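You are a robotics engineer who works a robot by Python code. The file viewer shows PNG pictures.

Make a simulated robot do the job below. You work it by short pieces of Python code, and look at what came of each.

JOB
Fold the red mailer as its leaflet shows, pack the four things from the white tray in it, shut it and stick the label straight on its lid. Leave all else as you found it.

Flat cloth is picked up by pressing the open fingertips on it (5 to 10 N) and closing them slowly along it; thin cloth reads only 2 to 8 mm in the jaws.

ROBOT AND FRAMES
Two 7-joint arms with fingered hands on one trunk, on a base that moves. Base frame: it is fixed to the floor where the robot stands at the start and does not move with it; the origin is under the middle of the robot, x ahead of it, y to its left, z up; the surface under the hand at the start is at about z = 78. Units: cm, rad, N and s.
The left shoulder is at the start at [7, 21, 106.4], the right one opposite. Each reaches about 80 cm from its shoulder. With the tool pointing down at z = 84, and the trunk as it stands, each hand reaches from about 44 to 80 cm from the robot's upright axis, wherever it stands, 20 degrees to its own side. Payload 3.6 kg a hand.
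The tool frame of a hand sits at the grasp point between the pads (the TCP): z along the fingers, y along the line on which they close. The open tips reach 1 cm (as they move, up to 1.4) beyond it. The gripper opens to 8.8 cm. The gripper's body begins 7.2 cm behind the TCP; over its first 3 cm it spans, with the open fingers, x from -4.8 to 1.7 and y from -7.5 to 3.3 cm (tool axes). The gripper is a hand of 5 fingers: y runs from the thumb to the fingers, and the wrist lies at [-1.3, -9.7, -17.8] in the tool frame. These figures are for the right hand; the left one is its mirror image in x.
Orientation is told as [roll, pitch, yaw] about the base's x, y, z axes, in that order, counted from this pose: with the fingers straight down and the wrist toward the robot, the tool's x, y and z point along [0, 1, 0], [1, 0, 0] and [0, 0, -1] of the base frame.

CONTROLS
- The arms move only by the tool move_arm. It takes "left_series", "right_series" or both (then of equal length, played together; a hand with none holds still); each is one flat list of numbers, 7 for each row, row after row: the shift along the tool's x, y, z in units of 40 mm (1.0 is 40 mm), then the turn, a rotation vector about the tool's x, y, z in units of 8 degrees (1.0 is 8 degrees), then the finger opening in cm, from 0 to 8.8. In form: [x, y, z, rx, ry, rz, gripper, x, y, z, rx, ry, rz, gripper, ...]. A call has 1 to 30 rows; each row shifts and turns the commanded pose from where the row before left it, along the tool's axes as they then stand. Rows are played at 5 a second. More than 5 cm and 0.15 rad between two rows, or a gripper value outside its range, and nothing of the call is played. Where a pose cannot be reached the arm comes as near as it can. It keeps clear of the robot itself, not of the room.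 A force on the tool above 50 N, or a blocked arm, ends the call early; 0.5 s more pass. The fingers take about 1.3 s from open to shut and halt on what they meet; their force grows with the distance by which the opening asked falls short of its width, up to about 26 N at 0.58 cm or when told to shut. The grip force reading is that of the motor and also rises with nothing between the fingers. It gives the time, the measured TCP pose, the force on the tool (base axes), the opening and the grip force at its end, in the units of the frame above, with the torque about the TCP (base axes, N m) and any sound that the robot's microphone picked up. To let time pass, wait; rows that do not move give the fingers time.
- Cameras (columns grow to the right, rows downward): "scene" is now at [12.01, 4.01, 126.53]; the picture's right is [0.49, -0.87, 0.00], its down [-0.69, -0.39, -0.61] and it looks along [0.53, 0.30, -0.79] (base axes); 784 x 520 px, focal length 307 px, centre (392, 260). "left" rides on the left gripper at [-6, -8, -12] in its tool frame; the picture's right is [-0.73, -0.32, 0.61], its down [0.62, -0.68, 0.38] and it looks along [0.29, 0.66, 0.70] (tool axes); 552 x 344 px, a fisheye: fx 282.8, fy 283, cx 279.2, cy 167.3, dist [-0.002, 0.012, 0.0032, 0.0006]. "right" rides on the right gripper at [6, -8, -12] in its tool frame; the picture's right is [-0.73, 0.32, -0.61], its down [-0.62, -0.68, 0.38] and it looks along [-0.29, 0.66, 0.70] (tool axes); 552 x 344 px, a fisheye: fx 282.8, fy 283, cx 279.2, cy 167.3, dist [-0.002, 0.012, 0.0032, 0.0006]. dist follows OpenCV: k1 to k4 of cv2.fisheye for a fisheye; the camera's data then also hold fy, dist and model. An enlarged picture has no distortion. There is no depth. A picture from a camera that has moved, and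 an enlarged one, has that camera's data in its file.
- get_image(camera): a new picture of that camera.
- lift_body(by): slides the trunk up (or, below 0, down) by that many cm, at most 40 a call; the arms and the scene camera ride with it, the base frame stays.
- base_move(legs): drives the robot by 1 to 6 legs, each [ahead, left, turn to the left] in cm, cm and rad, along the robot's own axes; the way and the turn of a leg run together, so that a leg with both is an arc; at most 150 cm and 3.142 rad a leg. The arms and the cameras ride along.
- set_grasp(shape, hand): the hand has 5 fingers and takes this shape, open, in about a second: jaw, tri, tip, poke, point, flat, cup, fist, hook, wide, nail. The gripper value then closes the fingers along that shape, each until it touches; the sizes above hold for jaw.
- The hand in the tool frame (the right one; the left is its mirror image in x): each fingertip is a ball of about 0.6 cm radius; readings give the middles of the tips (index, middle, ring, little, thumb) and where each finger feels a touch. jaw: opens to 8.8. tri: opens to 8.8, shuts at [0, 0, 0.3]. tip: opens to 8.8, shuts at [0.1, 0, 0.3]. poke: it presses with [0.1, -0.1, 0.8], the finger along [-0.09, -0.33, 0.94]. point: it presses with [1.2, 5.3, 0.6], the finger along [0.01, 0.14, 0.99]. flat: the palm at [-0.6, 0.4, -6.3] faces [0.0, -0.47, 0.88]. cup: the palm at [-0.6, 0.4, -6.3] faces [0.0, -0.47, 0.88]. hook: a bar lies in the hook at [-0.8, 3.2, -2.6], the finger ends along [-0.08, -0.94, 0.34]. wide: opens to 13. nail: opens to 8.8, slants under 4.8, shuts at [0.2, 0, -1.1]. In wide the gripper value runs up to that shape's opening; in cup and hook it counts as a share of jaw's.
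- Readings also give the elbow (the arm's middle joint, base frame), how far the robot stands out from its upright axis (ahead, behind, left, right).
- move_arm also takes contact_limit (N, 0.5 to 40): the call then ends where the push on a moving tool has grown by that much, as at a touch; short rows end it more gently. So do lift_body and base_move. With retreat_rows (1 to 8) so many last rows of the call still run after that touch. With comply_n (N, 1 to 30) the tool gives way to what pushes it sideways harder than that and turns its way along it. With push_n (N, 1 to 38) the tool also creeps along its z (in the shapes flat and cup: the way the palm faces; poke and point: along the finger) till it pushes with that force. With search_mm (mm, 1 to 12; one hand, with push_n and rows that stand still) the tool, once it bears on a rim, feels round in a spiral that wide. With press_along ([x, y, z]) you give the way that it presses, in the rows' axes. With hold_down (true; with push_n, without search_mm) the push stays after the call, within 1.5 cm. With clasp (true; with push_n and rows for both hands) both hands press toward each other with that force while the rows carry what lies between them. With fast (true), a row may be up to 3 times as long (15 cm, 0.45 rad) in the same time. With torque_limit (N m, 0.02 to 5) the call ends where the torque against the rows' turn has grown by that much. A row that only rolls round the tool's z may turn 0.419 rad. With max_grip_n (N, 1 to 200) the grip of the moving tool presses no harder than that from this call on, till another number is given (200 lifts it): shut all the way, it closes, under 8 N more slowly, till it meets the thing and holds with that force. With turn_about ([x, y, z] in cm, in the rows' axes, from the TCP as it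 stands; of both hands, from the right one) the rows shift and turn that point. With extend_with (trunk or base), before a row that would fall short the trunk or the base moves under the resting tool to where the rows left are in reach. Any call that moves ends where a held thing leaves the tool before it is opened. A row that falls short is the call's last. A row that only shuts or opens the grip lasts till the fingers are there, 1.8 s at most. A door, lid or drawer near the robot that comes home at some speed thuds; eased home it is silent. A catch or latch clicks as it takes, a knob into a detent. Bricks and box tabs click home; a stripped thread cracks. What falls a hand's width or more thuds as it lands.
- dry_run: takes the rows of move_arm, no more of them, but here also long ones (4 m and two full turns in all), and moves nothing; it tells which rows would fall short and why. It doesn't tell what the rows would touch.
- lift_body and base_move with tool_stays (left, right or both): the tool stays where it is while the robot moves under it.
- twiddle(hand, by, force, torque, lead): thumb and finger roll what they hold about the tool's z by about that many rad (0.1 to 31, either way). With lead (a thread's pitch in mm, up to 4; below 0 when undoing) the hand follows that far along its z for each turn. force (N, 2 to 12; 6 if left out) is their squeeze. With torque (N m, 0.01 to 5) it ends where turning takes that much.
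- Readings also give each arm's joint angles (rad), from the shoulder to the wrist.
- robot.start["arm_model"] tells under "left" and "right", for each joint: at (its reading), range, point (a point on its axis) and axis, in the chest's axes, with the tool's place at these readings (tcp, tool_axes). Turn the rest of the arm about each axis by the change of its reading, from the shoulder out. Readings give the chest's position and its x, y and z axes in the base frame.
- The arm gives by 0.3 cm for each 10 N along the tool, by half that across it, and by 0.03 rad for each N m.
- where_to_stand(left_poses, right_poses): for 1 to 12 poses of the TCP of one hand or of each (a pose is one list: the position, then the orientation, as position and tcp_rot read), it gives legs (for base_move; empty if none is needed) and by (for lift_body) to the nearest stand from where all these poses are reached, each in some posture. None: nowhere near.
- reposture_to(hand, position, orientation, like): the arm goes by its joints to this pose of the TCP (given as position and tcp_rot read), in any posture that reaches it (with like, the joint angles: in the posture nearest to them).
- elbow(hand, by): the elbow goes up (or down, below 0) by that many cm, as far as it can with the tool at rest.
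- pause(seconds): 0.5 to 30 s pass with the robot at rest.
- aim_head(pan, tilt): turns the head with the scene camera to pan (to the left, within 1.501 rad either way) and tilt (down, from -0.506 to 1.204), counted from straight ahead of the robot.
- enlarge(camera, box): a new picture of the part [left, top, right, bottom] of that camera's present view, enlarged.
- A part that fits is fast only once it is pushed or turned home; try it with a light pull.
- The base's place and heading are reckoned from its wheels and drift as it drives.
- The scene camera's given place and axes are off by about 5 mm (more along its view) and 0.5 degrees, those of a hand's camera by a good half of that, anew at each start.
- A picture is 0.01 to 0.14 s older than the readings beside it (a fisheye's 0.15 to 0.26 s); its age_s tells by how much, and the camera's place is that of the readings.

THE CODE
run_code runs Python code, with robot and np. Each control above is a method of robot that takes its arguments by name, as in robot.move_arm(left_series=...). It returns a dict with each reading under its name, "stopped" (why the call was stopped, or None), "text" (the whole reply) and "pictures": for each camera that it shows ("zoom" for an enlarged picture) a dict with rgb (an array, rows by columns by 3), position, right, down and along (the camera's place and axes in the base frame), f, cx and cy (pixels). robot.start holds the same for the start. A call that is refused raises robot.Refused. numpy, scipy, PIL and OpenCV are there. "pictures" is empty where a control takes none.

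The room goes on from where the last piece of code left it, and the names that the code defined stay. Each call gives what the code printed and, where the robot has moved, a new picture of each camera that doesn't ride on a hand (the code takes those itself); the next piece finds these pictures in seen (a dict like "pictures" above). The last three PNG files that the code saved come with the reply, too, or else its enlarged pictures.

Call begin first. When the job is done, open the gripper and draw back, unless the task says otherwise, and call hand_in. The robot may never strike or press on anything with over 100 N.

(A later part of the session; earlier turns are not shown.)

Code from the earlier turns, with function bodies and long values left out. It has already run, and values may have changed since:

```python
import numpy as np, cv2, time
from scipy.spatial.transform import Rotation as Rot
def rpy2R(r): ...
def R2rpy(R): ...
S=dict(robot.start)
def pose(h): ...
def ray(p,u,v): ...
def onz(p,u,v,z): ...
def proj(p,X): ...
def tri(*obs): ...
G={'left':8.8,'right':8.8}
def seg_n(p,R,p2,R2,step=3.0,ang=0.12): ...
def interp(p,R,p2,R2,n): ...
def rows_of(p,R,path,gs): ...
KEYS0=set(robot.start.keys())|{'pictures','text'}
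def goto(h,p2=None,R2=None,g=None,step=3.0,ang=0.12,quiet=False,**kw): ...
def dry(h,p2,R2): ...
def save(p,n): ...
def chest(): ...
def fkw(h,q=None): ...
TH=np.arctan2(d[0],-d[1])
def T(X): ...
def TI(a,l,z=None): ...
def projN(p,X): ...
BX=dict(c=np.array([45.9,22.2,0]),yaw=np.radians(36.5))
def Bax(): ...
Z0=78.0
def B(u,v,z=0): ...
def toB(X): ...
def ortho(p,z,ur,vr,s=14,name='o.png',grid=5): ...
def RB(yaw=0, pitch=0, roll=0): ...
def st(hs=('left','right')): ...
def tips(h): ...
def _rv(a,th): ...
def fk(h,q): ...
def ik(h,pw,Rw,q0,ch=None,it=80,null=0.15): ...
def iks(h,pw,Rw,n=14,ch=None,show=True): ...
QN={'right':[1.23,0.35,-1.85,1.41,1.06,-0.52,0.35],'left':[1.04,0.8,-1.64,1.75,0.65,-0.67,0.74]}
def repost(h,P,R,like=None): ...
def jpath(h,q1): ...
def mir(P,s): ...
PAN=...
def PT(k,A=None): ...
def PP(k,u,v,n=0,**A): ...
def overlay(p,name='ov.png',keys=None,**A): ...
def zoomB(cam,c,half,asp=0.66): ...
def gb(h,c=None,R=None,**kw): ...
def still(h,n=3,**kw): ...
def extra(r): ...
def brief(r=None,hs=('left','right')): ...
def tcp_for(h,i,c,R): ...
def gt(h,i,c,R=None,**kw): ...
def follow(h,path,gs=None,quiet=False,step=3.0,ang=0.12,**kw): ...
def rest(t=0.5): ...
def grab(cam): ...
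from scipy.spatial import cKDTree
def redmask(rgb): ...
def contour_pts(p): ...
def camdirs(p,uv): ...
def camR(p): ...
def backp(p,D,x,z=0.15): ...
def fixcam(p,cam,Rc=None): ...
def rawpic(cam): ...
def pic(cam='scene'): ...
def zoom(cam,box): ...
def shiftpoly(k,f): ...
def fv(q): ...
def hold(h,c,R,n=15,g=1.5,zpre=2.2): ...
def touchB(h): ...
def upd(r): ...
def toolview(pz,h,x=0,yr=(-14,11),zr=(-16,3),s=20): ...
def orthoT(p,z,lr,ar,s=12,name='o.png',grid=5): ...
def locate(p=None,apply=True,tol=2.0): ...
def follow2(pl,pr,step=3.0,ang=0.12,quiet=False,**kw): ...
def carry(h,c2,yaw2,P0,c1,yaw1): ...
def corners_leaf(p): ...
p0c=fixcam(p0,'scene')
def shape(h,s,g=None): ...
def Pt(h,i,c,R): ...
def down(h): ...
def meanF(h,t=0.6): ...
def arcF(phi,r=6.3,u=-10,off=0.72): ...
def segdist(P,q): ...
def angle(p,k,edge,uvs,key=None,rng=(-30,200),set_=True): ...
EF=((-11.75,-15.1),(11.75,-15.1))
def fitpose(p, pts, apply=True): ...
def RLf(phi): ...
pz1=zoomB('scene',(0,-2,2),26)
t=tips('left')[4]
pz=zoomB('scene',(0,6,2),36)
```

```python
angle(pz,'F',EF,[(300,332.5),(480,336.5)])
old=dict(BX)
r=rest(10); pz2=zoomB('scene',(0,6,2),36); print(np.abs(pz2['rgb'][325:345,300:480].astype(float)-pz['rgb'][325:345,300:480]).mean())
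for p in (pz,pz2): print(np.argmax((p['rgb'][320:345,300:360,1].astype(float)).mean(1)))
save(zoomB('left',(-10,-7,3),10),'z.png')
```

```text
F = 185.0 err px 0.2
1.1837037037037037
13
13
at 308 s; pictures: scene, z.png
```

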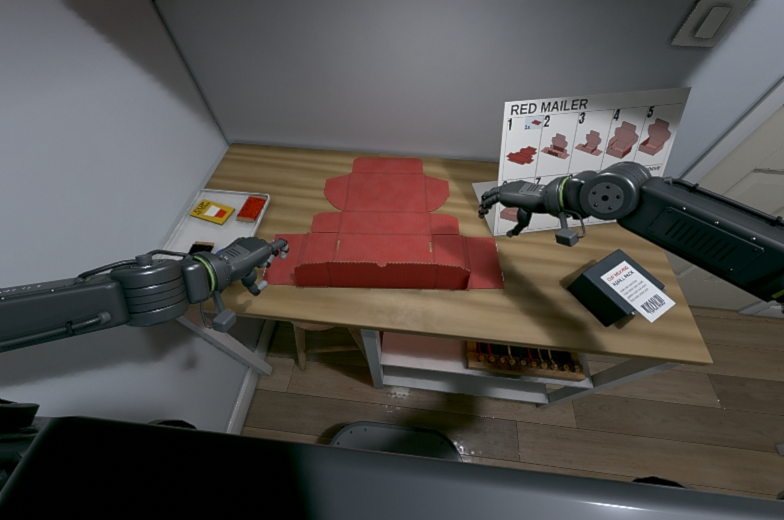

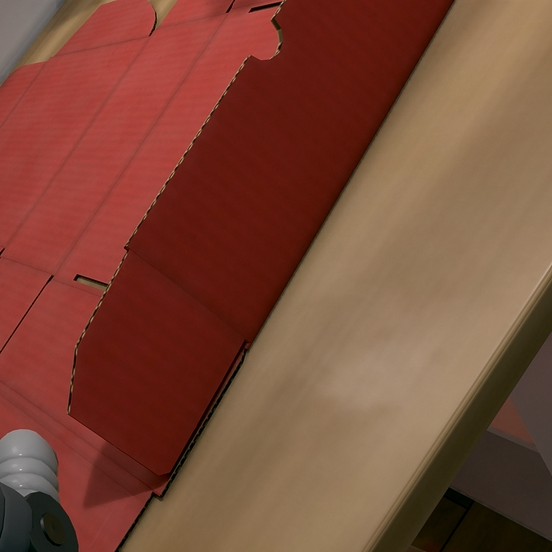

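```python
angle(pz,'F',EF,[(300,332.5),(480,336.5)],rng=(0,145))
def Raxes(y,z):
    z=np.array(z,float); z/=np.linalg.norm(z); y=np.array(y,float); y-=z*(y@z); y/=np.linalg.norm(y)
    return Bax()@np.stack([np.cross(y,z),y,z],1)
def Rback(phi,turn=18):
    f=np.radians(phi); n=np.array([0,np.sin(f),-np.cos(f)]); t=np.radians(turn); e=np.array([-1.,0,0])
    return Raxes(n*np.cos(t)+e*np.sin(t),e*np.cos(t)-n*np.sin(t))
def stance(a,l,hd,z):
    return TI(a,l,z),Rot.from_euler('z',TH+np.radians(hd)).as_matrix()
def seqik(h,poses,ch,q0=None,verbose=False):
    q=np.array(QN[h] if q0 is None else q0); worst=9; E=0; el_max=-99
    for i,(P,R) in enumerate(poses):
        q,e,m,el=ik(h,P,R,q,ch,it=50 if i==0 else 30); worst=min(worst,m); E=max(E,e); el_max=max(el_max,T(el)[1])
        if verbose: print('  ',q,round(e,2),round(m,2),np.round(T(el)))
    return E,worst,el_max
cur=dict(BX); BX['c']=TI(41,0.5); BX['yaw']=TH
ring=np.array([-2.3,2.7,0.0])
def backpose(phi,r=9.0,u=10.3,turn=18):
    R=Rback(min(phi,np.interp(phi,[0,70,125],[0,70,88])),turn); c=PP('K',u,7.7+r,-0.72,K=phi); return (B(*c)-R@ring,R)
PRs=[backpose(a) for a in (25,45,70,95,122)]
PLs=[(B(-4,-6,5.5),RB(0,-5)),(B(-4,-2,18),RB(0,-5)),(B(-5,-3,1.3),RB(-50,0))]
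for P,R in PRs: print(T(P),T(P+R@[-1.3,-9.7,-17.8]),T(P+R@[6,-8,-12]))
for a,l,hd,z in [(0,-10,0,120),(0,-10,0,110),(0,-14,0,112),(4,-14,0,112),(0,-14,10,112),(0,-18,15,116),(-3,-14,10,112),(0,-20,25,116),(0,-20,25,124)]:
    ch=stance(a,l,hd,z); print((a,l,hd,z),np.round(seqik('right',PRs,ch,[1,0.3,-1,1.2,0,-1,-1]),2),np.round(seqik('right',PRs,ch,[1,0.3,-1,1.2,0,1,1]),2),np.round(seqik('left',PLs,ch),2))
BX.update(cur)
```

```text
F = 110.0 err px 0.2
[ 58.16 -10.63  84.55] [ 55.41 -30.56  87.38] [ 61.95 -24.52  90.62]
[ 55.38 -10.63  87.4 ] [ 51.83 -30.56  89.11] [ 56.87 -24.52  94.4 ]
[ 50.83 -10.63  89.35] [ 46.88 -30.56  89.4 ] [ 49.22 -24.52  96.32]
[ 46.59 -10.63  89.91] [ 42.68 -30.56  89.4 ] [ 44.   -24.52  96.58]
[ 42.1  -10.63  88.54] [ 38.31 -30.56  87.44] [ 38.51 -24.52  94.74]
(0, -10, 0, 120) [  1.08   0.   -33.05] [  0.     0.31 -35.56] [ 2.33  0.   36.19]
(0, -10, 0, 110) [  0.     0.31 -42.02] [  0.     0.39 -40.72] [ 7.47  0.   38.23]
(0, -14, 0, 112) [  0.     0.28 -42.66] [  7.45   0.   -40.71] [ 6.67  0.   35.67]
(4, -14, 0, 112) [  0.     0.3  -45.45] [  0.     0.51 -45.65] [13.56  0.   36.49]
(0, -14, 10, 112) [  0.     0.28 -45.09] [  4.59   0.   -41.63] [ 0.29  0.   35.19]
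(0, -18, 15, 116) [  0.     0.13 -45.44] [  2.24   0.   -41.71] [ 0.    0.11 31.67]
(-3, -14, 10, 112) [  0.     0.26 -42.88] [  7.21   0.   -40.42] [ 0.    0.05 34.25]
(0, -20, 25, 116) [  0.     0.12 -46.87] [  0.     0.   -43.83] [ 0.    0.2  29.45]
(0, -20, 25, 124) [ 14.36   0.   -42.33] [  0.24   0.   -38.65] [ 0.    0.21 28.14]
at 308 s; pictures: none, as the robot has not moved
```

```python
cur=dict(BX); BX['c']=TI(42,0.5); BX['yaw']=TH
PRs=[backpose(a) for a in (20,45,70,95,122)]
for stn in [(0,-13,5,114)]:
    ch=stance(*stn)
    for q0 in ([1,0.3,-1,1.2,0,-1,-1],[1,0.3,-1,1.2,0,1,1],[1,0.3,-1.3,1.2,1.5,-1,-2]):
        print(q0); seqik('right',PRs,ch,q0,True)
    for roll in (-30,0,30):
        print('roll',roll); seqik('left',[(B(-3,4,5.5),RB(5,-5,roll)),(B(-3,-6,5.5),RB(0,-5,roll)),(B(-3,-2,18),RB(0,-5,roll)),(B(-5,-3,1.3),RB(-50,0))],ch,None,True)
print(Bax().T@RB(0,0,30))
BX.update(cur)
```

```text
[1, 0.3, -1, 1.2, 0, -1, -1]
   [ 0.77  0.39 -0.87  0.95 -1.02  0.97 -1.96] 0.0 0.45 [ 31. -41.  94.]
   [ 0.61  0.49 -0.76  1.32 -1.13  0.78 -2.19] 0.0 0.64 [ 27. -45.  92.]
   [ 0.38  0.47 -0.54  1.57 -1.27  0.72 -2.52] 0.0 0.48 [ 22. -45.  89.]
   [ 0.21  0.44 -0.43  1.74 -1.37  0.72 -2.61] 0.0 0.4 [ 18. -45.  87.]
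   [ 0.03  0.36 -0.32  1.85 -1.42  0.78 -2.82] 0.0 0.18 [ 13. -43.  85.]
[1, 0.3, -1, 1.2, 0, 1, 1]
   [ 1.52  0.34 -2.57  1.23  1.21  0.81  3.  ] 9.74 0.0 [ 39. -40. 110.]
   [ 1.46  0.53 -2.28  1.32  0.89  0.66  2.89] 0.0 0.12 [ 37. -45. 109.]
   [ 1.27  0.74 -1.95  1.57  0.84  0.5   2.29] 0.0 0.62 [ 33. -50. 106.]
   [ 1.11  0.84 -1.77  1.74  0.84  0.41  2.03] 0.0 0.77 [ 30. -53. 103.]
   [ 0.89  0.89 -1.61  1.85  0.82  0.39  1.76] 0.0 0.67 [ 27. -54. 100.]
[1, 0.3, -1.3, 1.2, 1.5, -1, -2]
   [ 1.05  0.49 -1.56  0.95 -0.26  0.79 -2.26] 0.0 0.62 [ 34. -43. 100.]
   [ 0.82  0.62 -1.17  1.32 -0.66  0.59 -2.42] 0.0 0.58 [ 30. -47.  97.]
   [ 0.46  0.56 -0.71  1.57 -1.1   0.61 -2.6 ] 0.0 0.4 [ 24. -47.  91.]
   [ 0.24  0.5  -0.5   1.74 -1.31  0.67 -2.63] 0.0 0.37 [ 19. -46.  88.]
   [ 0.03  0.38 -0.34  1.85 -1.4   0.76 -2.83] 0.0 0.18 [ 13. -44.  85.]
roll -30
   [ 0.73  1.04 -1.19  2.13  0.47 -0.74  1.47] 0.0 0.38 [ 15.  34. 102.]
   [ 0.49  1.25 -1.14  2.42  0.27 -0.7   1.57] 0.0 0.1 [  9.  37. 104.]
   [ 0.91  1.26 -1.04  2.48  0.86 -0.91  1.39] 0.0 0.04 [ 13.  38. 108.]
   [ 0.86  1.1  -1.36  2.14  1.   -0.74  0.13] 0.0 0.37 [ 15.  36. 104.]
roll 0
   [ 1.21  0.82 -1.66  2.17  0.43 -1.34  1.54] 0.0 0.08 [ 25.  31. 106.]
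   [ 1.35  0.92 -1.98  2.5   0.26 -1.41  1.74] 0.0 0.0 [ 23.  33. 108.]
   [ 1.87  0.92 -1.94  2.51  0.82 -1.34  1.65] 0.0 0.0 [ 23.  33. 119.]
   [ 1.42  1.07 -2.01  2.14  0.92 -0.52  0.39] 0.0 0.37 [ 19.  35. 110.]
roll 30
   [ 1.88  0.14 -2.45  2.01  0.9  -1.4   1.93] 0.0 0.01 [ 34.  13. 121.]
   [ 1.99 -0.08 -2.57  2.35  0.9  -1.41  2.34] 1.67 0.0 [ 34.   7. 124.]
   [ 2.37  0.16 -2.4   2.39  1.14 -1.31  1.93] 0.0 0.11 [ 27.  13. 134.]
   [ 1.66  0.99 -2.31  2.14  0.78 -0.4   0.63] 0.0 0.25 [ 22.  34. 114.]
[[-0.87  0.   -0.5 ]
 [-0.    1.   -0.  ]
 [ 0.5  -0.   -0.87]]
at 308 s; pictures: none, as the robot has not moved
```

```python
shape('left','jaw',5)
RLp=RB(0,0,-25)
cp=PP('F',-3.2,-7.7-5.2)
gb('left',cp+[-2.5,0,7],RLp,quiet=True)
r=gb('left',cp+[0,0,0.2],RLp,step=0.6,contact_limit=4)
r=goto('left',g=0,max_grip_n=10); print(tips('left'),S['left_finger_force'])
save(zoomB('scene',(0,-3,3),22),'z.png')
```

```text
stops so far : 1, the hardest at 53 N
L B [-2.91 -5.86  5.11] yaw,pitch,roll [  0.3  -0.1 -25. ] F(B) [0.5 0.4 0.6] w 5.0 q [ 0.38  0.74 -0.91  2.05  0.31 -1.    1.32] elbowT [17. 30. 99.]
    left_mean force : [-0.14, 0.01, -0.02]
    left_touch : [[-0.73, 0.39, -1.4], None, [2.31, -0.39, 0.01], [3.68, -0.3, -1.12], [-0.01, -0.55, 0.27]]
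    right_mean force : [-0.09, -0.1, 0.34]
    stops so far : 1, the hardest at 53 N
L B [-2.9  -5.88  5.13] yaw,pitch,roll [  0.3   0.  -25. ] F(B) [ 0.  -0.7  1.1] w 0.0 q [ 0.38  0.75 -0.91  2.05  0.31 -1.    1.32] elbowT [17. 30. 99.]
[[-2.28 -5.56  4.99]
 [-3.61 -5.63  4.63]
 [-5.06 -5.79  3.99]
 [-6.63 -5.83  4.49]
 [-2.8  -6.83  5.06]] 10.5
at 319 s; pictures: scene, z.png
```

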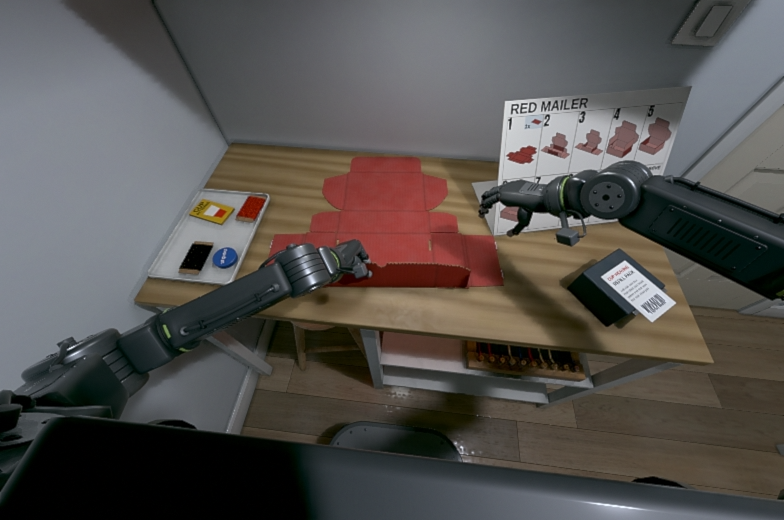

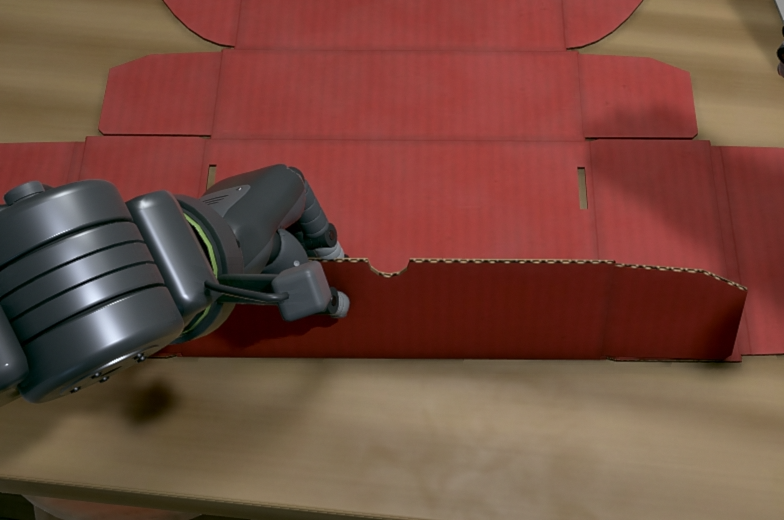

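```python
locate()
def dragto(h,a,l,yawd=0,step=0.6,**kw):
    c1,y1=BX['c'].copy(),BX['yaw']; c2,y2=TI(a,l),TH+np.radians(yawd)
    P,R=carry(h,c2,y2,pose(h),c1,y1); r=goto(h,P,R,step=step,ang=0.03,contact_limit=8,**kw)
    if not r['stopped']: BX['c'],BX['yaw']=c2,y2
    rest(); locate(tol=3); print(T(BX['c']),np.degrees(BX['yaw']-TH))
dragto('left',47,-2,2)
dragto('left',42.5,0,0)
overlay(zoomB('scene',(0,6,2),36),'z2.png',F=105);
```

```text
slots found [[11.27  4.45]]
    left_touch : [[-0.55, -0.06, 0.45], [0.94, -0.23, 0.17], [2.32, -0.51, 0.06], None, [-0.09, -0.41, 0.21]]
    stops so far : 1, the hardest at 53 N
L B [ -4.14 -11.     5.16] yaw,pitch,roll [ -2.9  -0.3 -25.3] F(B) [1.2 1.7 3.1] w 0.0 q [ 0.27  0.86 -0.91  2.2   0.26 -0.97  1.36] elbowT [ 14.  33. 100.]
slots found []
[47. -2.  0.] 1.9999999999999996
    left_touch : [[-0.36, -0.17, 0.28], [0.8, -0.34, 0.08], [2.32, -0.48, -0.02], None, [0.04, -0.54, 0.19]]
    stops so far : 1, the hardest at 53 N
L B [ -5.15 -10.19   5.13] yaw,pitch,roll [ -1.6   0.1 -25.4] F(B) [0.8 2.2 4.5] w 0.0 q [ 0.14  1.   -0.89  2.31  0.21 -0.9   1.4 ] elbowT [ 11.  36. 102.]
slots found [[-12.7   4.1]]
[42.5  0.   0. ] 0.0
at 325 s; pictures: scene, z2.png
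```

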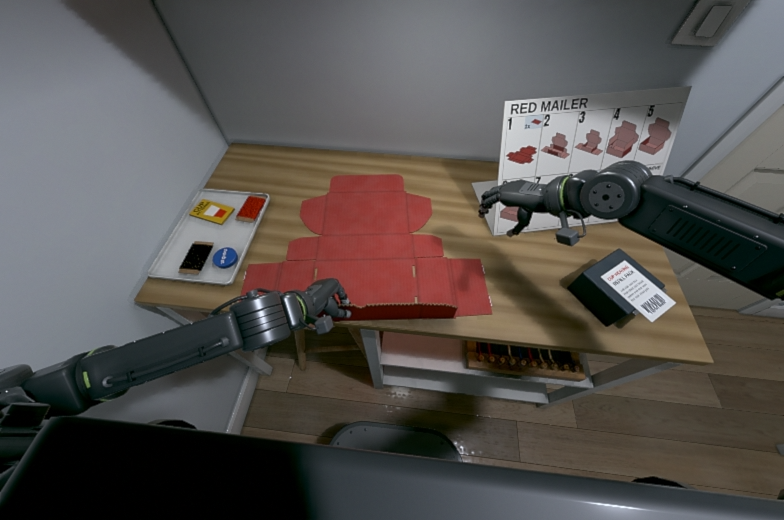

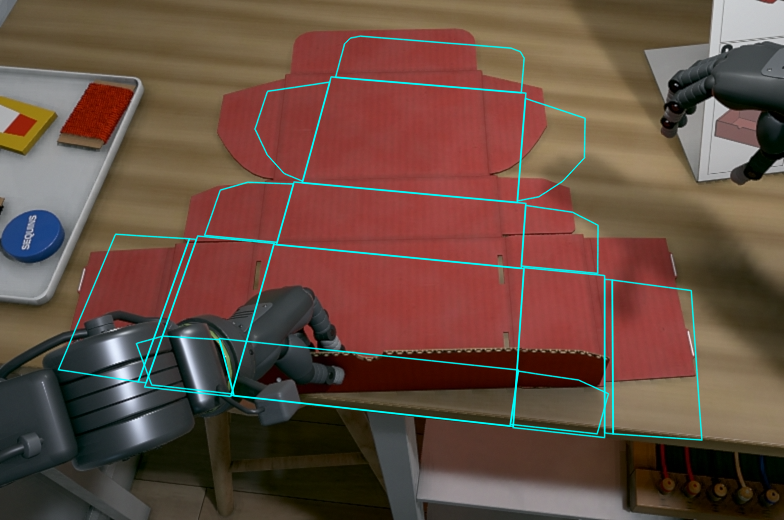

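```python
def edgepts(keys,ds=0.1):
    P=[];N=[]
    polys=[PAN[k][3] for k in keys if k!='base']+([[(su*11.39-.2,sv*4.06-1.55),(su*11.39+.2,sv*4.06-1.55),(su*11.39+.2,sv*4.06+1.55),(su*11.39-.2,sv*4.06+1.55)] for su in(-1,1) for sv in (-1,1)] if 'base' in keys else [])
    for Q in polys:
        Q=np.array(Q+Q[:1],float)
        for a,b in zip(Q[:-1],Q[1:]):
            L=np.linalg.norm(b-a); n=max(2,int(L/ds)); P.append(np.linspace(a,b,n)); N.append(np.tile([-(b-a)[1]/L,(b-a)[0]/L],(n,1)))
    return np.vstack(P),np.vstack(N)
def track(keys,p=None,thrs=(2.5,1.5,1,0.6,0.4,0.25,0.2),vmin=-99):
    p=zoomB('scene',(0,6,0),38) if p is None else p
    P,N=edgepts(keys); tr=cKDTree(P); D=camdirs(p,contour_pts(p))
    for thr in thrs:
        for _ in range(4):
            X=backp(p,D,np.zeros(6))[0]; X=X[X[:,1]>vmin]; d,j=tr.query(X); ok=d<thr; X=X[ok]; j=j[ok]
            A=np.c_[N[j],N[j,1]*X[:,0]-N[j,0]*X[:,1]]; b=((X-P[j])*N[j]).sum(1); s=np.linalg.lstsq(A,b,rcond=None)[0]
            BX['c']=B(s[0],s[1],0)-[0,0,Z0]; BX['yaw']+=s[2]
    print('track n',len(b),'rms %.2f'%b.std(),'T',T(BX['c'])[:2],'yaw %.1f'%np.degrees(BX['yaw']-TH))
FLAT=['base','K','lid','tuck','eKL','eKR','dL','dR','oL','oR','iL','iR']
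BX['c']=B(-0.6,1.3,0)-[0,0,Z0]; BX['yaw']+=np.radians(7)
track(FLAT); pz=zoomB('scene',(0,6,2),36); overlay(pz,'z2.png',F=105); st(); print(tips('left'))
```

```text
track n 1462 rms 0.07 T [44.12  0.82] yaw 8.2
L B [-3.02 -7.14  5.13] yaw,pitch,roll [ -7.7   0.1 -25.4] F(B) [2.7 1.4 4.3] w 0.0 q [ 0.14  1.   -0.89  2.31  0.21 -0.9   1.4 ] elbowT [ 11.  36. 102.]
R B [26.76  5.32 15.93] yaw,pitch,roll [ 48.3 -10.5  -0.1] F(B) [-0.4  0.3  0.1] w 4.94 q [ 1.2   1.01 -1.44  1.81  1.55 -0.64 -0.29] elbowT [ 25. -55. 114.]
[[-2.51 -7.06  5.03]
 [-3.71 -6.78  4.7 ]
 [-5.28 -6.97  4.1 ]
 [-6.63 -6.57  4.45]
 [-3.   -8.02  4.76]]
at 325 s; pictures: z2.png
```

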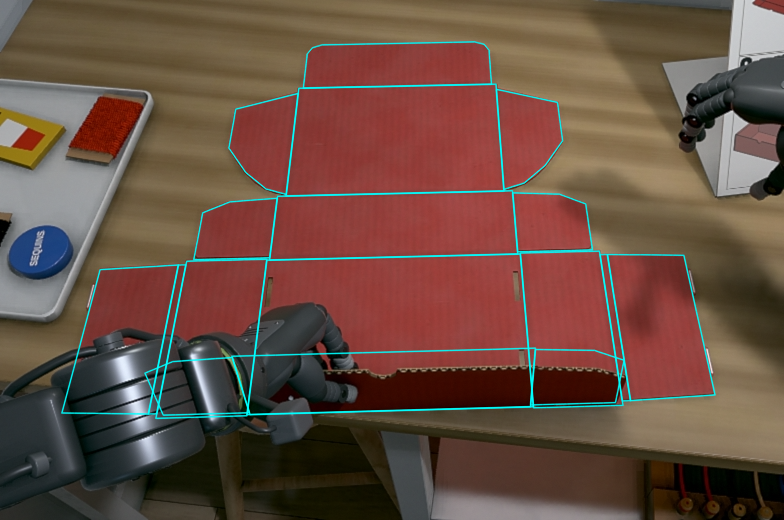

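```python
angle(pz,'F',EF,[(420,369),(520,368)],rng=(0,145))
goto('left',pose('left')[0]+[0,0,0.3],quiet=True)
RRp=RB(0,0,25); cp=PP('F',8.5,-7.7-5.2)
gb('right',(16,-4,16),RB(15,-5,15),quiet=True)
gb('right',cp+[2.5,0,7],RRp,g=5,quiet=True)
r=gb('right',cp+[0,0,0.3],RRp,step=0.6,contact_limit=4)
r=goto('right',g=0,max_grip_n=10); print(tips('right'),S['right_finger_force'])
def drag2(a,l,yawd=0,dz=0,step=0.5):
    c1,y1=BX['c'].copy(),BX['yaw']; c2,y2=TI(a,l),TH+np.radians(yawd)
    W={h:carry(h,c2+[0,0,dz],y2,pose(h),c1,y1) for h in('left','right')}
    r=follow2([W['left']],[W['right']],step=step,ang=0.03,contact_limit=8)
    if not r['stopped']: BX['c'],BX['yaw']=c2,y2
    rest()
drag2(42,0,-1); track(FLAT,vmin=-2); overlay(zoomB('scene',(0,6,2),36),'z2.png');
```

```text
F = 92.0 err px 0.8
    left_touch : [[-0.55, -0.1, 0.35], [0.8, -0.32, 0.19], [2.33, -0.59, 0.01], None, [0.03, -0.51, 0.23]]
    stops so far : 1, the hardest at 53 N
R B [ 8.43 -7.62  5.36] yaw,pitch,roll [-0.   0.1 25.1] F(B) [-0.3 -0.5  0.9] w 4.94 q [ 0.68  0.66 -1.44  2.17  0.17 -1.09  1.61] elbowT [ 24. -47. 100.]
    left_mean force : [0.01, -0.13, -0.57]
    left_touch : [[-0.59, -0.13, 0.25], [0.74, -0.34, 0.09], [2.27, -0.44, -0.04], None, [0.05, -0.46, 0.21]]
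    right_mean force : [0.18, 0.12, 0.03]
    right_touch : [[0.67, -0.01, 0.3], [-0.94, -0.08, 0.22], [-2.33, -0.14, -0.08], [-3.45, -0.21, -1.01], [0.01, -0.35, 0.21]]
    stops so far : 1, the hardest at 53 N
R B [ 8.43 -7.61  5.36] yaw,pitch,roll [ 0.2  0.1 25. ] F(B) [ 0.2  0.1 -0.6] w 0.0 q [ 0.68  0.66 -1.44  2.17  0.17 -1.09  1.61] elbowT [ 24. -47. 100.]
[[ 7.84 -7.26  5.39]
 [ 9.18 -7.29  4.91]
 [10.5  -7.43  4.29]
 [12.04 -7.4   4.78]
 [ 8.43 -8.37  5.19]] 9.9
    left_touch : [[-0.58, -0.11, 0.34], [0.78, -0.35, 0.08], [2.28, -0.51, -0.05], None, [-0.01, -0.53, 0.19]]
    right_touch : [[0.59, -0.01, 0.29], [-0.88, -0.06, 0.18], [-2.33, -0.18, -0.07], [-3.66, -0.21, -1.16], [0.01, -0.39, 0.32]]
    stops so far : 1, the hardest at 53 N
L B [-3.81 -8.67  5.25] yaw,pitch,roll [-16.9   0.2 -25.4] F(B) [-0.5 -1.   0.6] w 0.0 q [ 0.18  1.09 -0.93  2.32  0.34 -0.75  1.26] elbowT [ 11.  37. 105.]
R B [  7.45 -10.94   5.47] yaw,pitch,roll [-9.   0.  24.8] F(B) [ 0.  -0.4 -0.1] w 0.0 q [ 0.56  0.61 -1.45  2.26 -0.04 -1.32  1.76] elbowT [ 22. -46.  98.]
track n 1278 rms 0.07 T [41.53  0.12] yaw -2.8
at 337 s; pictures: scene, z2.png
```

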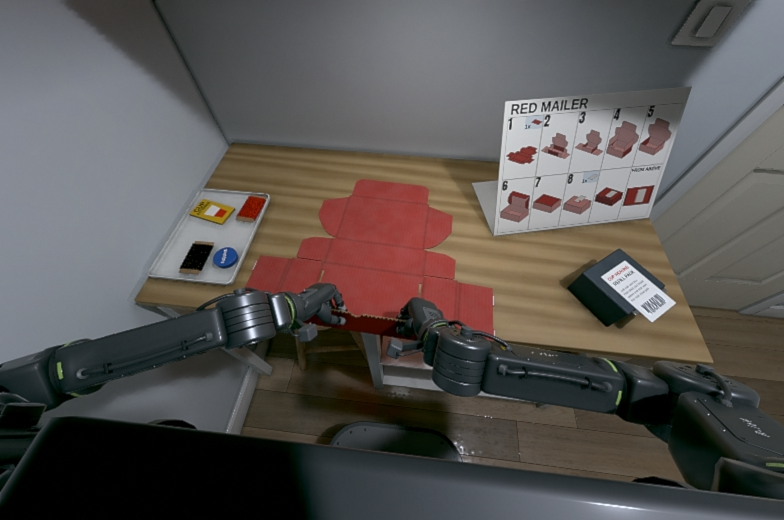

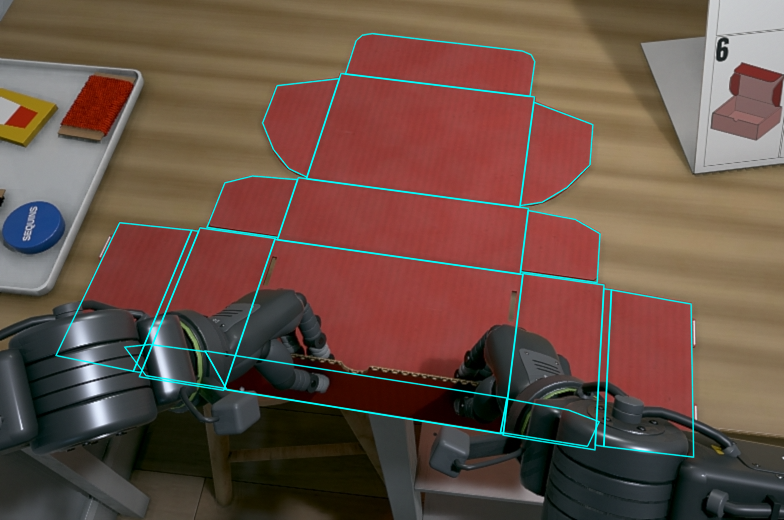

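```python
G['left']=G['right']=5
follow2([pose('left')],[pose('right')],quiet=True); rest()
follow2([(pose('left')[0]+[0,0,6],pose('left')[1]),(B(-16,-2,16),RB(-20,-10,-20))],[(pose('right')[0]+[0,0,6],pose('right')[1]),(B(22,0,16),RB(40,-10,10))],quiet=True)
rest(); track(FLAT); pz=zoomB('scene',(0,6,2),36); overlay(pz,'z2.png');
PRs=[backpose(a) for a in (18,45,70,95,122)]
PLs=[(B(-3,-7,5.5),RB(0,0,-25)),(B(-3,-3,17),RB(0,-5,-25)),(B(-5,-3,1.3),RB(-50,0))]
for P,R in PRs: print(T(P),T(P+R@[-1.3,-9.7,-17.8]),T(P+R@[6,-8,-12]))
for stn in [(0,-10,0,114),(-2,-13,8,114),(-3,-13,8,116),(-2,-15,12,116),(-2,-16,15,118),(-4,-14,12,114)]:
    ch=stance(*stn); print(stn,np.round(seqik('right',PRs,ch,[1,0.5,-1.5,1,-0.3,0.8,-2.2]),2),np.round(seqik('left',PLs,ch),2))
```

```text
track n 1559 rms 0.07 T [41.51  0.12] yaw -2.8
[ 58.82 -11.88  83.35] [ 55.45 -31.66  86.49] [ 62.63 -25.97  88.91]
[ 55.33 -11.71  87.4 ] [ 50.8  -31.43  89.11] [ 56.13 -25.65  94.4 ]
[ 50.78 -11.48  89.35] [ 45.86 -31.19  89.4 ] [ 48.49 -25.27  96.32]
[ 46.55 -11.27  89.91] [ 41.66 -30.98  89.4 ] [ 43.28 -25.02  96.58]
[ 42.06 -11.05  88.54] [ 37.3  -30.77  87.44] [ 37.8  -24.74  94.74]
(0, -10, 0, 114) [  0.     0.17 -41.51] [ 4.1   0.   39.34]
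(-2, -13, 8, 114) [  0.     0.19 -43.5 ] [ 0.    0.11 36.9 ]
(-3, -13, 8, 116) [  0.     0.1  -41.39] [ 0.    0.16 36.48]
(-2, -15, 12, 116) [  0.     0.12 -43.36] [ 0.    0.19 35.14]
(-2, -16, 15, 118) [  0.     0.04 -42.27] [ 0.    0.26 33.93]
(-4, -14, 12, 114) [  0.     0.19 -43.39] [ 0.    0.24 35.42]
at 343 s; pictures: scene, z2.png
```

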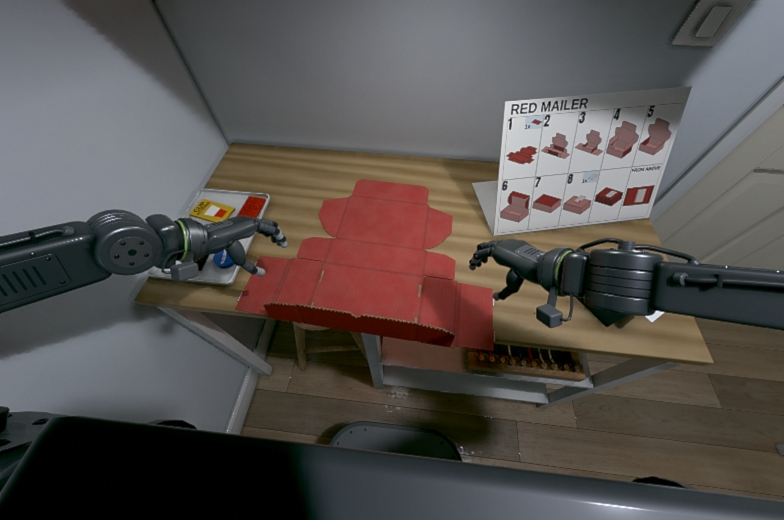

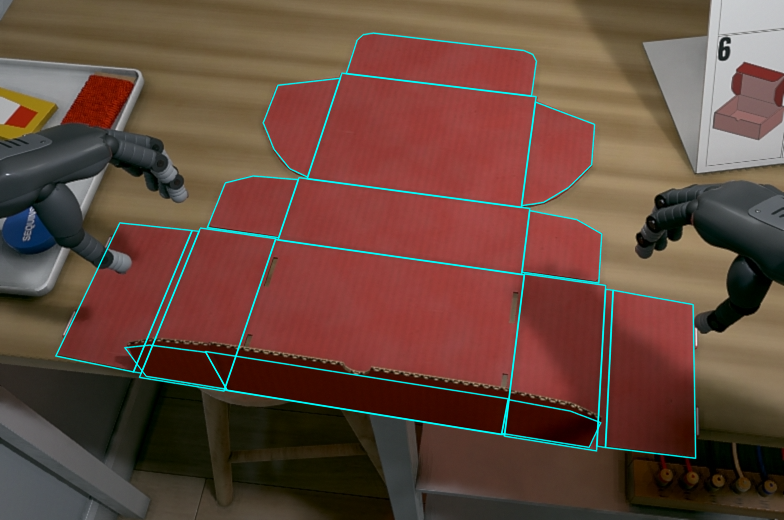

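```python
angle(pz,'F',EF,[(270,354),(450,380)],rng=(0,145))
ps=pic()
bl=onz(ps,495,235,78); br=onz(ps,649,219,78); e=(br-bl)/np.linalg.norm(br-bl)
o,d=ray(ps,505,101); tl=o+d*((bl-o)@e)/(d@e); print('leaflet',T(bl),T(br),T(tl))
gb('right',(22,-4,26),RB(20,-25,0),quiet=True); rest()
pd1=zoom('scene',[550,230,700,340]); save(pd1,'d1.png')
gb('right',(30,-2,20),RB(-20,-25,0)); rest()
pd2=zoomB('right',toB(TI(50,-55,84)),13); save(pd2,'d2.png')
```

```text
F = 98.0 err px 1.0
leaflet [ 62.95 -29.38  78.  ] [ 72.94 -69.93  78.  ] [ 78.79 -25.48 103.42]
    right hand out of reach, approached as far as the arm can : row 1 (row 1: joint 4 at its end (1 is at the shoulder); short by 0.8 cm and 0.105 rad)
    stops so far : 1, the hardest at 53 N
R B [22.12 -1.15 18.43] yaw,pitch,roll [ 34.7 -13.8   7.2] F(B) [-0.5 -0.1  0.3] w 5.06 q [ 1.67  1.22 -2.11  2.51  0.38 -0.7   1.32] elbowT [ 21. -59. 120.]
Traceback (most recent call last):
  File "code51", line 9, in <module>
    pd2=zoomB('right',toB(TI(50,-55,84)),13); save(pd2,'d2.png')
  File "code19", line 37, in zoomB
    return zoom(cam,[max(0,uv[0]-w),max(0,uv[1]-w*asp),min(Ww,uv[0]+w),min(Hh,uv[1]+w*asp)])
  File "code28", line 13, in zoom
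    return fixcam(robot.enlarge(camera=cam,box=[int(b) for b in box])['pictures']['zoom'],cam,Rc)
                  ~~~~~~~~~~~~~^^^^^^^^^^^^^^^^^^^^^^^^^^^^^^^^^^^^^^
Refused: 353 is not a number from 0 to 344
at 346 s; pictures: scene, d1.png
```

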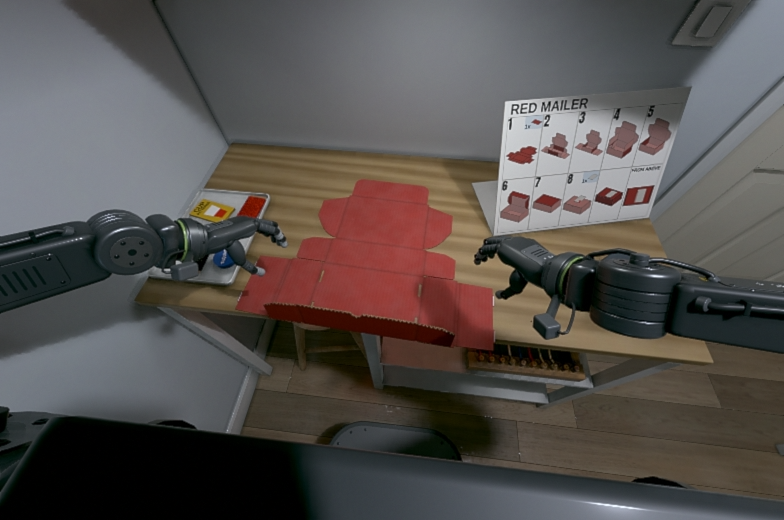

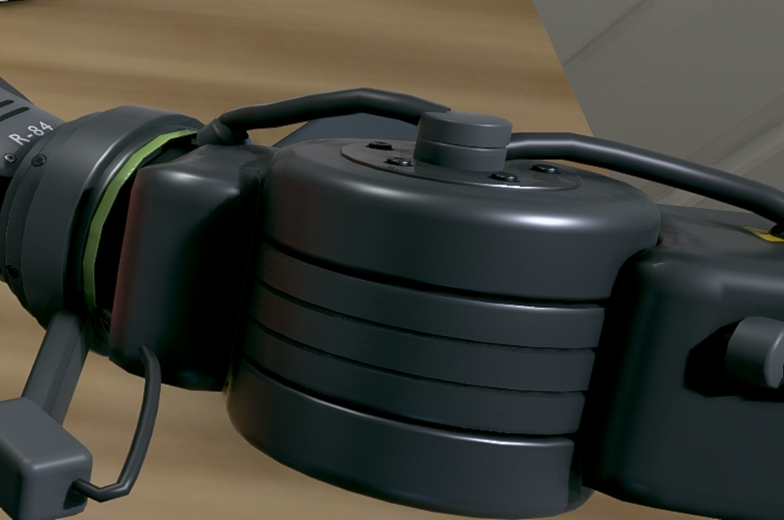

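```python
z2p=lambda x,y:(620+x/4.73,225+y/4.73)
bt=onz(p0c,*z2p(88,276),78); o,d=ray(p0c,*z2p(211,170)); t=((bt-o)[:2]@d[:2])/(d[:2]@d[:2]); zt=(o+d*t)[2]; print('disp',T(bt),zt)
for q in ((211,170),(373,40),(699,235),(540,392)): print(T(onz(p0c,*z2p(*q),zt)))
def rob(): 
    x,y,h=S['robot x, y, heading']; return np.r_[T([x,y,0])[:2],np.degrees(h-TH),S['chest position'][2]]
def drive(a,l,hd,z=None,**kw):
    x,y,h=S['robot x, y, heading']; tgt=TI(a,l)[:2]-[x,y]; dh=TH+np.radians(hd)-h
    hm=h+dh/2; k=1 if abs(dh)<1e-3 else (dh/2)/np.sin(dh/2)
    leg=[float(k*(tgt[0]*np.cos(hm)+tgt[1]*np.sin(hm))),float(k*(-tgt[0]*np.sin(hm)+tgt[1]*np.cos(hm))),float(dh)]
    r=upd(robot.base_move(legs=[leg],**kw)); extra(r)
    if z is not None and abs(z-S['chest position'][2])>0.5: r=upd(robot.lift_body(by=float(z-S['chest position'][2]),**kw)); extra(r)
    print('robot',rob())
gb('left',(-14,2,22),RB(-20,-10,-20),quiet=True); gb('right',(22,6,22),RB(45,-15,10),quiet=True); st()
drive(-3,-14,11,114)
r=upd(robot.aim_head(pan=0.05,tilt=1.0)); st()
P,R=backpose(18); P=P+Bax()@np.array([6,-3,10])
for q0 in ([1,0.5,-1.5,1,-0.3,0.8,-2.2],[1.27,0.74,-1.95,1.57,0.84,0.5,2.29],S['right_joint angles']):
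    q,e,m,el=ik('right',P,R,q0); print(q,e,m); jpath('right',q)
```

```text
disp [ 49.4  -44.88  78.  ] 84.93860131816207
[ 49.34 -44.93  84.94]
[ 56.65 -54.21  84.94]
[ 47.85 -60.64  84.94]
[ 40.75 -51.33  84.94]
L B [-13.88   2.    22.01] yaw,pitch,roll [-19.9  -9.9 -19.8] F(B) [-0.5 -1.  -0.3] w 5.01 q [ 0.62  1.46 -0.78  2.2   1.49 -0.61  0.34] elbowT [ 11.  42. 117.]
R B [22.13  6.   22.09] yaw,pitch,roll [ 45.  -14.9  10.1] F(B) [ 0.6  0.1 -0.4] w 5.06 q [ 1.96  1.11 -2.24  2.2   1.16 -0.32  0.65] elbowT [ 23. -57. 125.]
    stops so far : 1, the hardest at 53 N
    stops so far : 1, the hardest at 53 N
robot [ -3.11 -14.17  11.22 113.95]
L B [-17.08  -6.48  15.77] yaw,pitch,roll [ -9.3  -9.9 -20. ] F(B) [-0.3  0.6 -0.2] w 5.01 q [ 0.65  1.46 -0.81  2.2   1.5  -0.61  0.33] elbowT [ -2.  38. 111.]
R B [17.44  4.12 15.83] yaw,pitch,roll [ 55.3 -15.   10.1] F(B) [-0.9  0.6  0.2] w 5.06 q [ 1.96  1.11 -2.24  2.2   1.16 -0.32  0.65] elbowT [ 28. -56. 118.]
[ 0.91  0.97 -1.17  1.5  -0.63  0.72 -1.82] 8.140289677804162e-15 0.6953032897114493
  tcpT [ 45. -18.  94.] elbT [ 28. -56. 118.] wristT [ 40. -31. 108.]
  tcpT [ 49. -17.  96.] elbT [ 29. -56. 117.] wristT [ 42. -31. 108.]
  tcpT [ 53. -15.  97.] elbT [ 30. -55. 115.] wristT [ 44. -31. 107.]
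  tcpT [ 56. -15.  99.] elbT [ 30. -55. 113.] wristT [ 46. -31. 106.]
  tcpT [ 57. -14. 101.] elbT [ 30. -54. 111.] wristT [ 47. -32. 104.]
  tcpT [ 58. -14. 101.] elbT [ 30. -54. 109.] wristT [ 49. -32. 103.]
  tcpT [ 58. -15. 100.] elbT [ 30. -54. 107.] wristT [ 50. -34. 101.]
  tcpT [ 57. -16.  98.] elbT [ 29. -53. 105.] wristT [ 52. -35.  99.]
  tcpT [ 56. -18.  93.] elbT [ 28. -53. 103.] wristT [ 52. -37.  97.]
[ 1.82  0.78 -2.57  1.66  1.11  0.68  3.  ] 11.063246479527164 0.0
  tcpT [ 45. -18.  94.] elbT [ 28. -56. 118.] wristT [ 40. -31. 108.]
  tcpT [ 46. -16.  94.] elbT [ 29. -55. 118.] wristT [ 41. -32. 107.]
  tcpT [ 47. -15.  94.] elbT [ 30. -55. 118.] wristT [ 42. -32. 105.]
  tcpT [ 48. -15.  94.] elbT [ 31. -54. 118.] wristT [ 44. -32. 103.]
  tcpT [ 49. -14.  94.] elbT [ 32. -53. 118.] wristT [ 45. -32. 102.]
  tcpT [ 50. -14.  95.] elbT [ 32. -52. 118.] wristT [ 46. -33. 100.]
  tcpT [ 51. -14.  95.] elbT [ 33. -51. 118.] wristT [ 47. -33.  99.]
  tcpT [ 53. -14.  95.] elbT [ 34. -50. 118.] wristT [ 48. -34.  98.]
  tcpT [ 54. -15.  95.] elbT [ 34. -49. 117.] wristT [ 49. -34.  96.]
[ 0.53  0.74 -0.5   1.5   1.96 -0.99  1.61] 4.412378852824695e-14 0.41891917172521786
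  tcpT [ 45. -18.  94.] elbT [ 28. -56. 118.] wristT [ 40. -31. 108.]
  tcpT [ 46. -16.  94.] elbT [ 30. -55. 116.] wristT [ 42. -30. 108.]
  tcpT [ 48. -13.  95.] elbT [ 31. -54. 114.] wristT [ 44. -28. 108.]
  tcpT [ 49. -12.  95.] elbT [ 32. -53. 111.] wristT [ 46. -27. 108.]
  tcpT [ 50. -10.  96.] elbT [ 32. -52. 108.] wristT [ 48. -27. 107.]
  tcpT [ 51. -10.  96.] elbT [ 31. -51. 105.] wristT [ 49. -28. 106.]
  tcpT [ 53. -11.  96.] elbT [ 30. -50. 101.] wristT [ 51. -30. 104.]
  tcpT [ 54. -14.  95.] elbT [ 28. -50.  98.] wristT [ 52. -33. 101.]
  tcpT [ 56. -18.  93.] elbT [ 26. -50.  95.] wristT [ 52. -37.  97.]
at 352 s; pictures: scene
```

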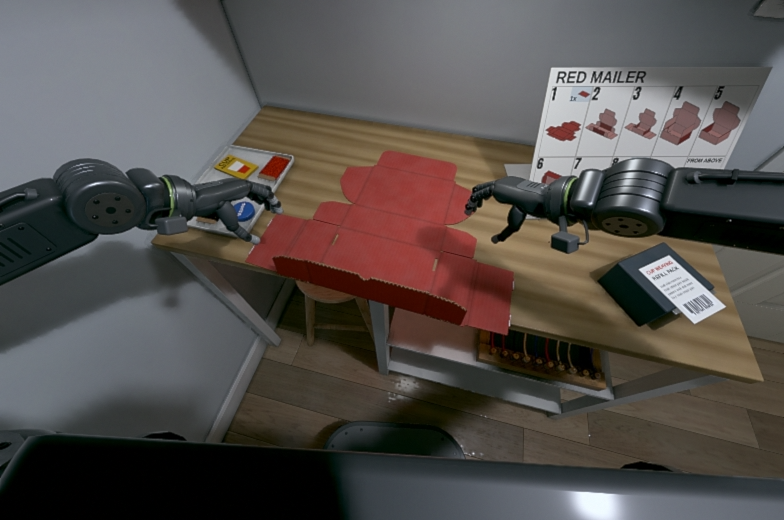

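```python
KEYS0.add('stops so far')
goto('right',g=4,max_grip_n=200,quiet=True); rest(); track(FLAT)
def dryp(h,path):
    p,R=pose(h); full=[]; a,Ra=p,R
    for p2,R2 in path:
        full+=interp(a,Ra,p2,R2,seg_n(a,Ra,p2,R2,8,0.4)); a,Ra=p2,R2
    r=robot.dry_run(**{h+'_series':rows_of(p,R,full[:30],[G[h]]*len(full[:30]))}); print(len(full),r['text'].split('\n')[0][:400])
Ri=Rback(5,0)
pth=[Pt('right',2,(20,12,14),Rback(70,0)),Pt('right',2,(20,16.6,10),Ri),Pt('right',2,(20,16.6,3.2),Ri)]
dryp('right',pth+[Pt('right',2,(11,16.6,3.2),Ri)]+[backpose(a,u=11) for a in (30,60,90,122)])
r=follow('right',pth[:2],contact_limit=8,step=2)
p,R,pts=fkw('right'); print(T(pts[3]),T(pts[5]))
```

```text
track n 1500 rms 0.07 T [41.43  0.29] yaw -2.7
17 every row is in reach
R B [20.08 18.76 13.06] yaw,pitch,roll [ 3.6 84.9 93.2] F(B) [-0.3 -1.4 -0.1] w 4.01 q [ 1.4   0.94 -1.74  1.34  2.54 -0.8   1.61] elbowT [ 32. -52. 110.]
[ 32.03 -52.06 110.11] [ 56.16 -38.54 100.57]
at 361 s; pictures: scene, 466_zoom.png
```

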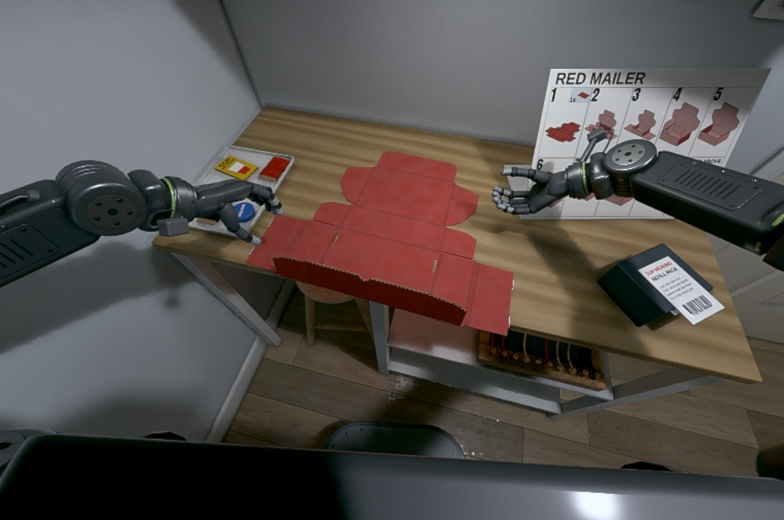

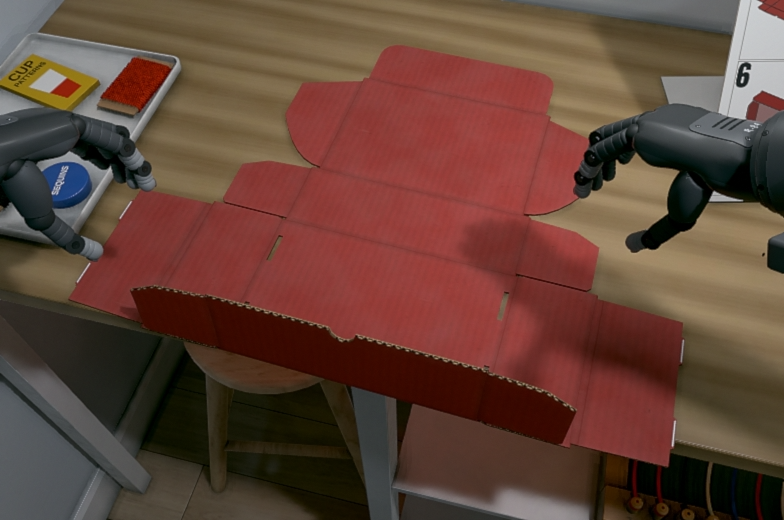

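```python
r=gt('right',2,(20,16.6,3.2),Ri,step=0.8,contact_limit=4); print(tips('right'))
RLp=RB(0,0,-22); cp=PP('F',-3.0,-7.7-5.2)
gb('left',cp+[-2.5,0,7],RLp,g=5,quiet=True)
r=gb('left',cp+[0,0,0.2],RLp,step=0.6,contact_limit=4)
r=goto('left',g=0,max_grip_n=12,quiet=True); print(S['left_finger_force'])
P0,R0L=pose('left'); b0=toB(P0)
def liftpose(deg):
    t=np.radians(deg); d=b0-[0,37.2,0]; c=np.array([b0[0],37.2+d[1]*np.cos(t)+d[2]*np.sin(t),-d[1]*np.sin(t)+d[2]*np.cos(t)]); return (B(*c),R0L)
r=follow('left',[liftpose(a) for a in np.arange(1,15.1,1)],contact_limit=8); rest()
save(pic('right'),'r.png'); save(zoomB('scene',(4,10,5),30),'z.png')
```

```text
R B [19.92 18.8   5.77] yaw,pitch,roll [-2.2 84.9 88.2] F(B) [-0.2 -0.6  0.3] w 4.01 q [ 1.16  0.86 -1.59  1.2   2.48 -0.79  1.52] elbowT [ 32. -50. 105.]
[[19.57 19.55  3.25]
 [19.57 18.1   3.03]
 [19.92 16.63  3.04]
 [20.87 15.42  2.63]
 [19.57 18.54  8.35]]
L B [-2.77 -6.87  5.02] yaw,pitch,roll [ -0.   -0.1 -22.1] F(B) [ 0.1 -0.7  0.6] w 5.01 q [ 0.52  0.97 -0.97  2.3   0.62 -1.    1.1 ] elbowT [ 6. 33. 98.]
11.6
    left_touch : [[-0.46, 0.17, 0.2], [0.76, 0.0, 0.26], [2.15, -0.27, -0.14], [3.59, -0.34, -1.19], [0.08, -0.28, 0.29]]
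L B [-2.93 -4.03 16.41] yaw,pitch,roll [ -0.2  -0.1 -22.1] F(B) [ 1.4 -0.3 -1.8] w 0.01 q [ 0.82  0.92 -0.87  2.34  0.94 -1.25  1.1 ] elbowT [ 11.  34. 102.]
at 378 s; pictures: scene, r.png, z.png
```

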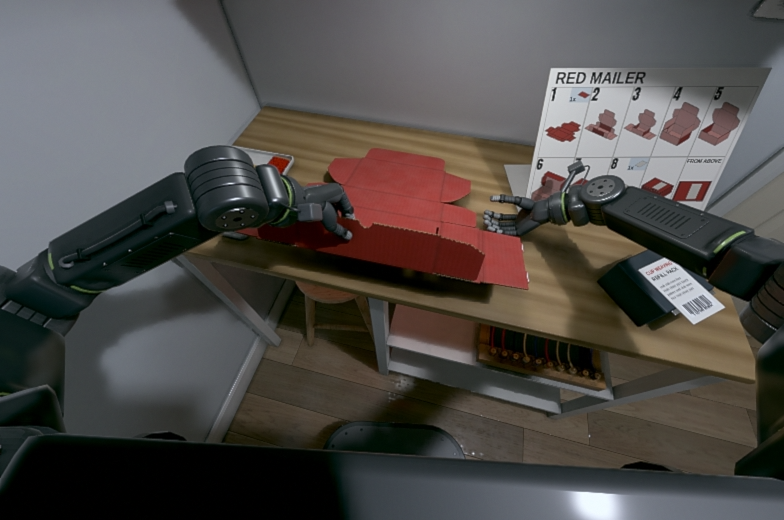

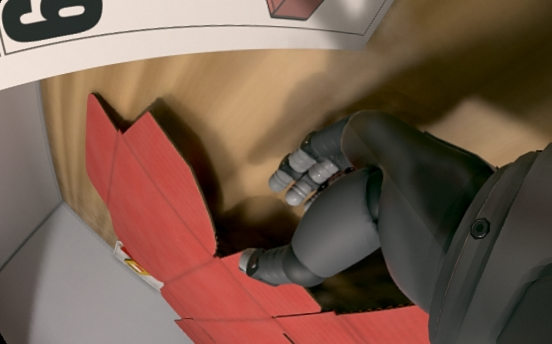

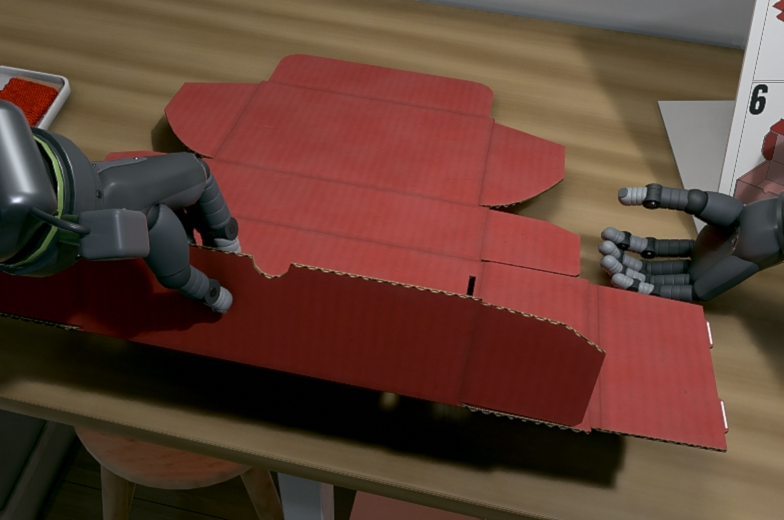

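```python
pr=pic('right'); pz=zoomB('scene',(4,10,5),30)
for n,a,b in (('notch',(218,256),(482,206)),('dust far tip',(151,111),(565,146)),('tuck root',(122,131),(493,119)),('ear/side root',(278,316),(482,261))):
    X,e=tri((pr,*a),(pz,*b)); print(n,toB(X),e)
```

```text
notch [ 9.34 17.38  5.04] [0.12, 0.12]
dust far tip [14.62 29.27  2.32] [0.1, 0.1]
tuck root [ 7.79 31.56  1.67] [0.15, 0.15]
ear/side root [10.67 10.15  6.87] [0.21, 0.21]
at 378 s; pictures: 482_zoom.png
```

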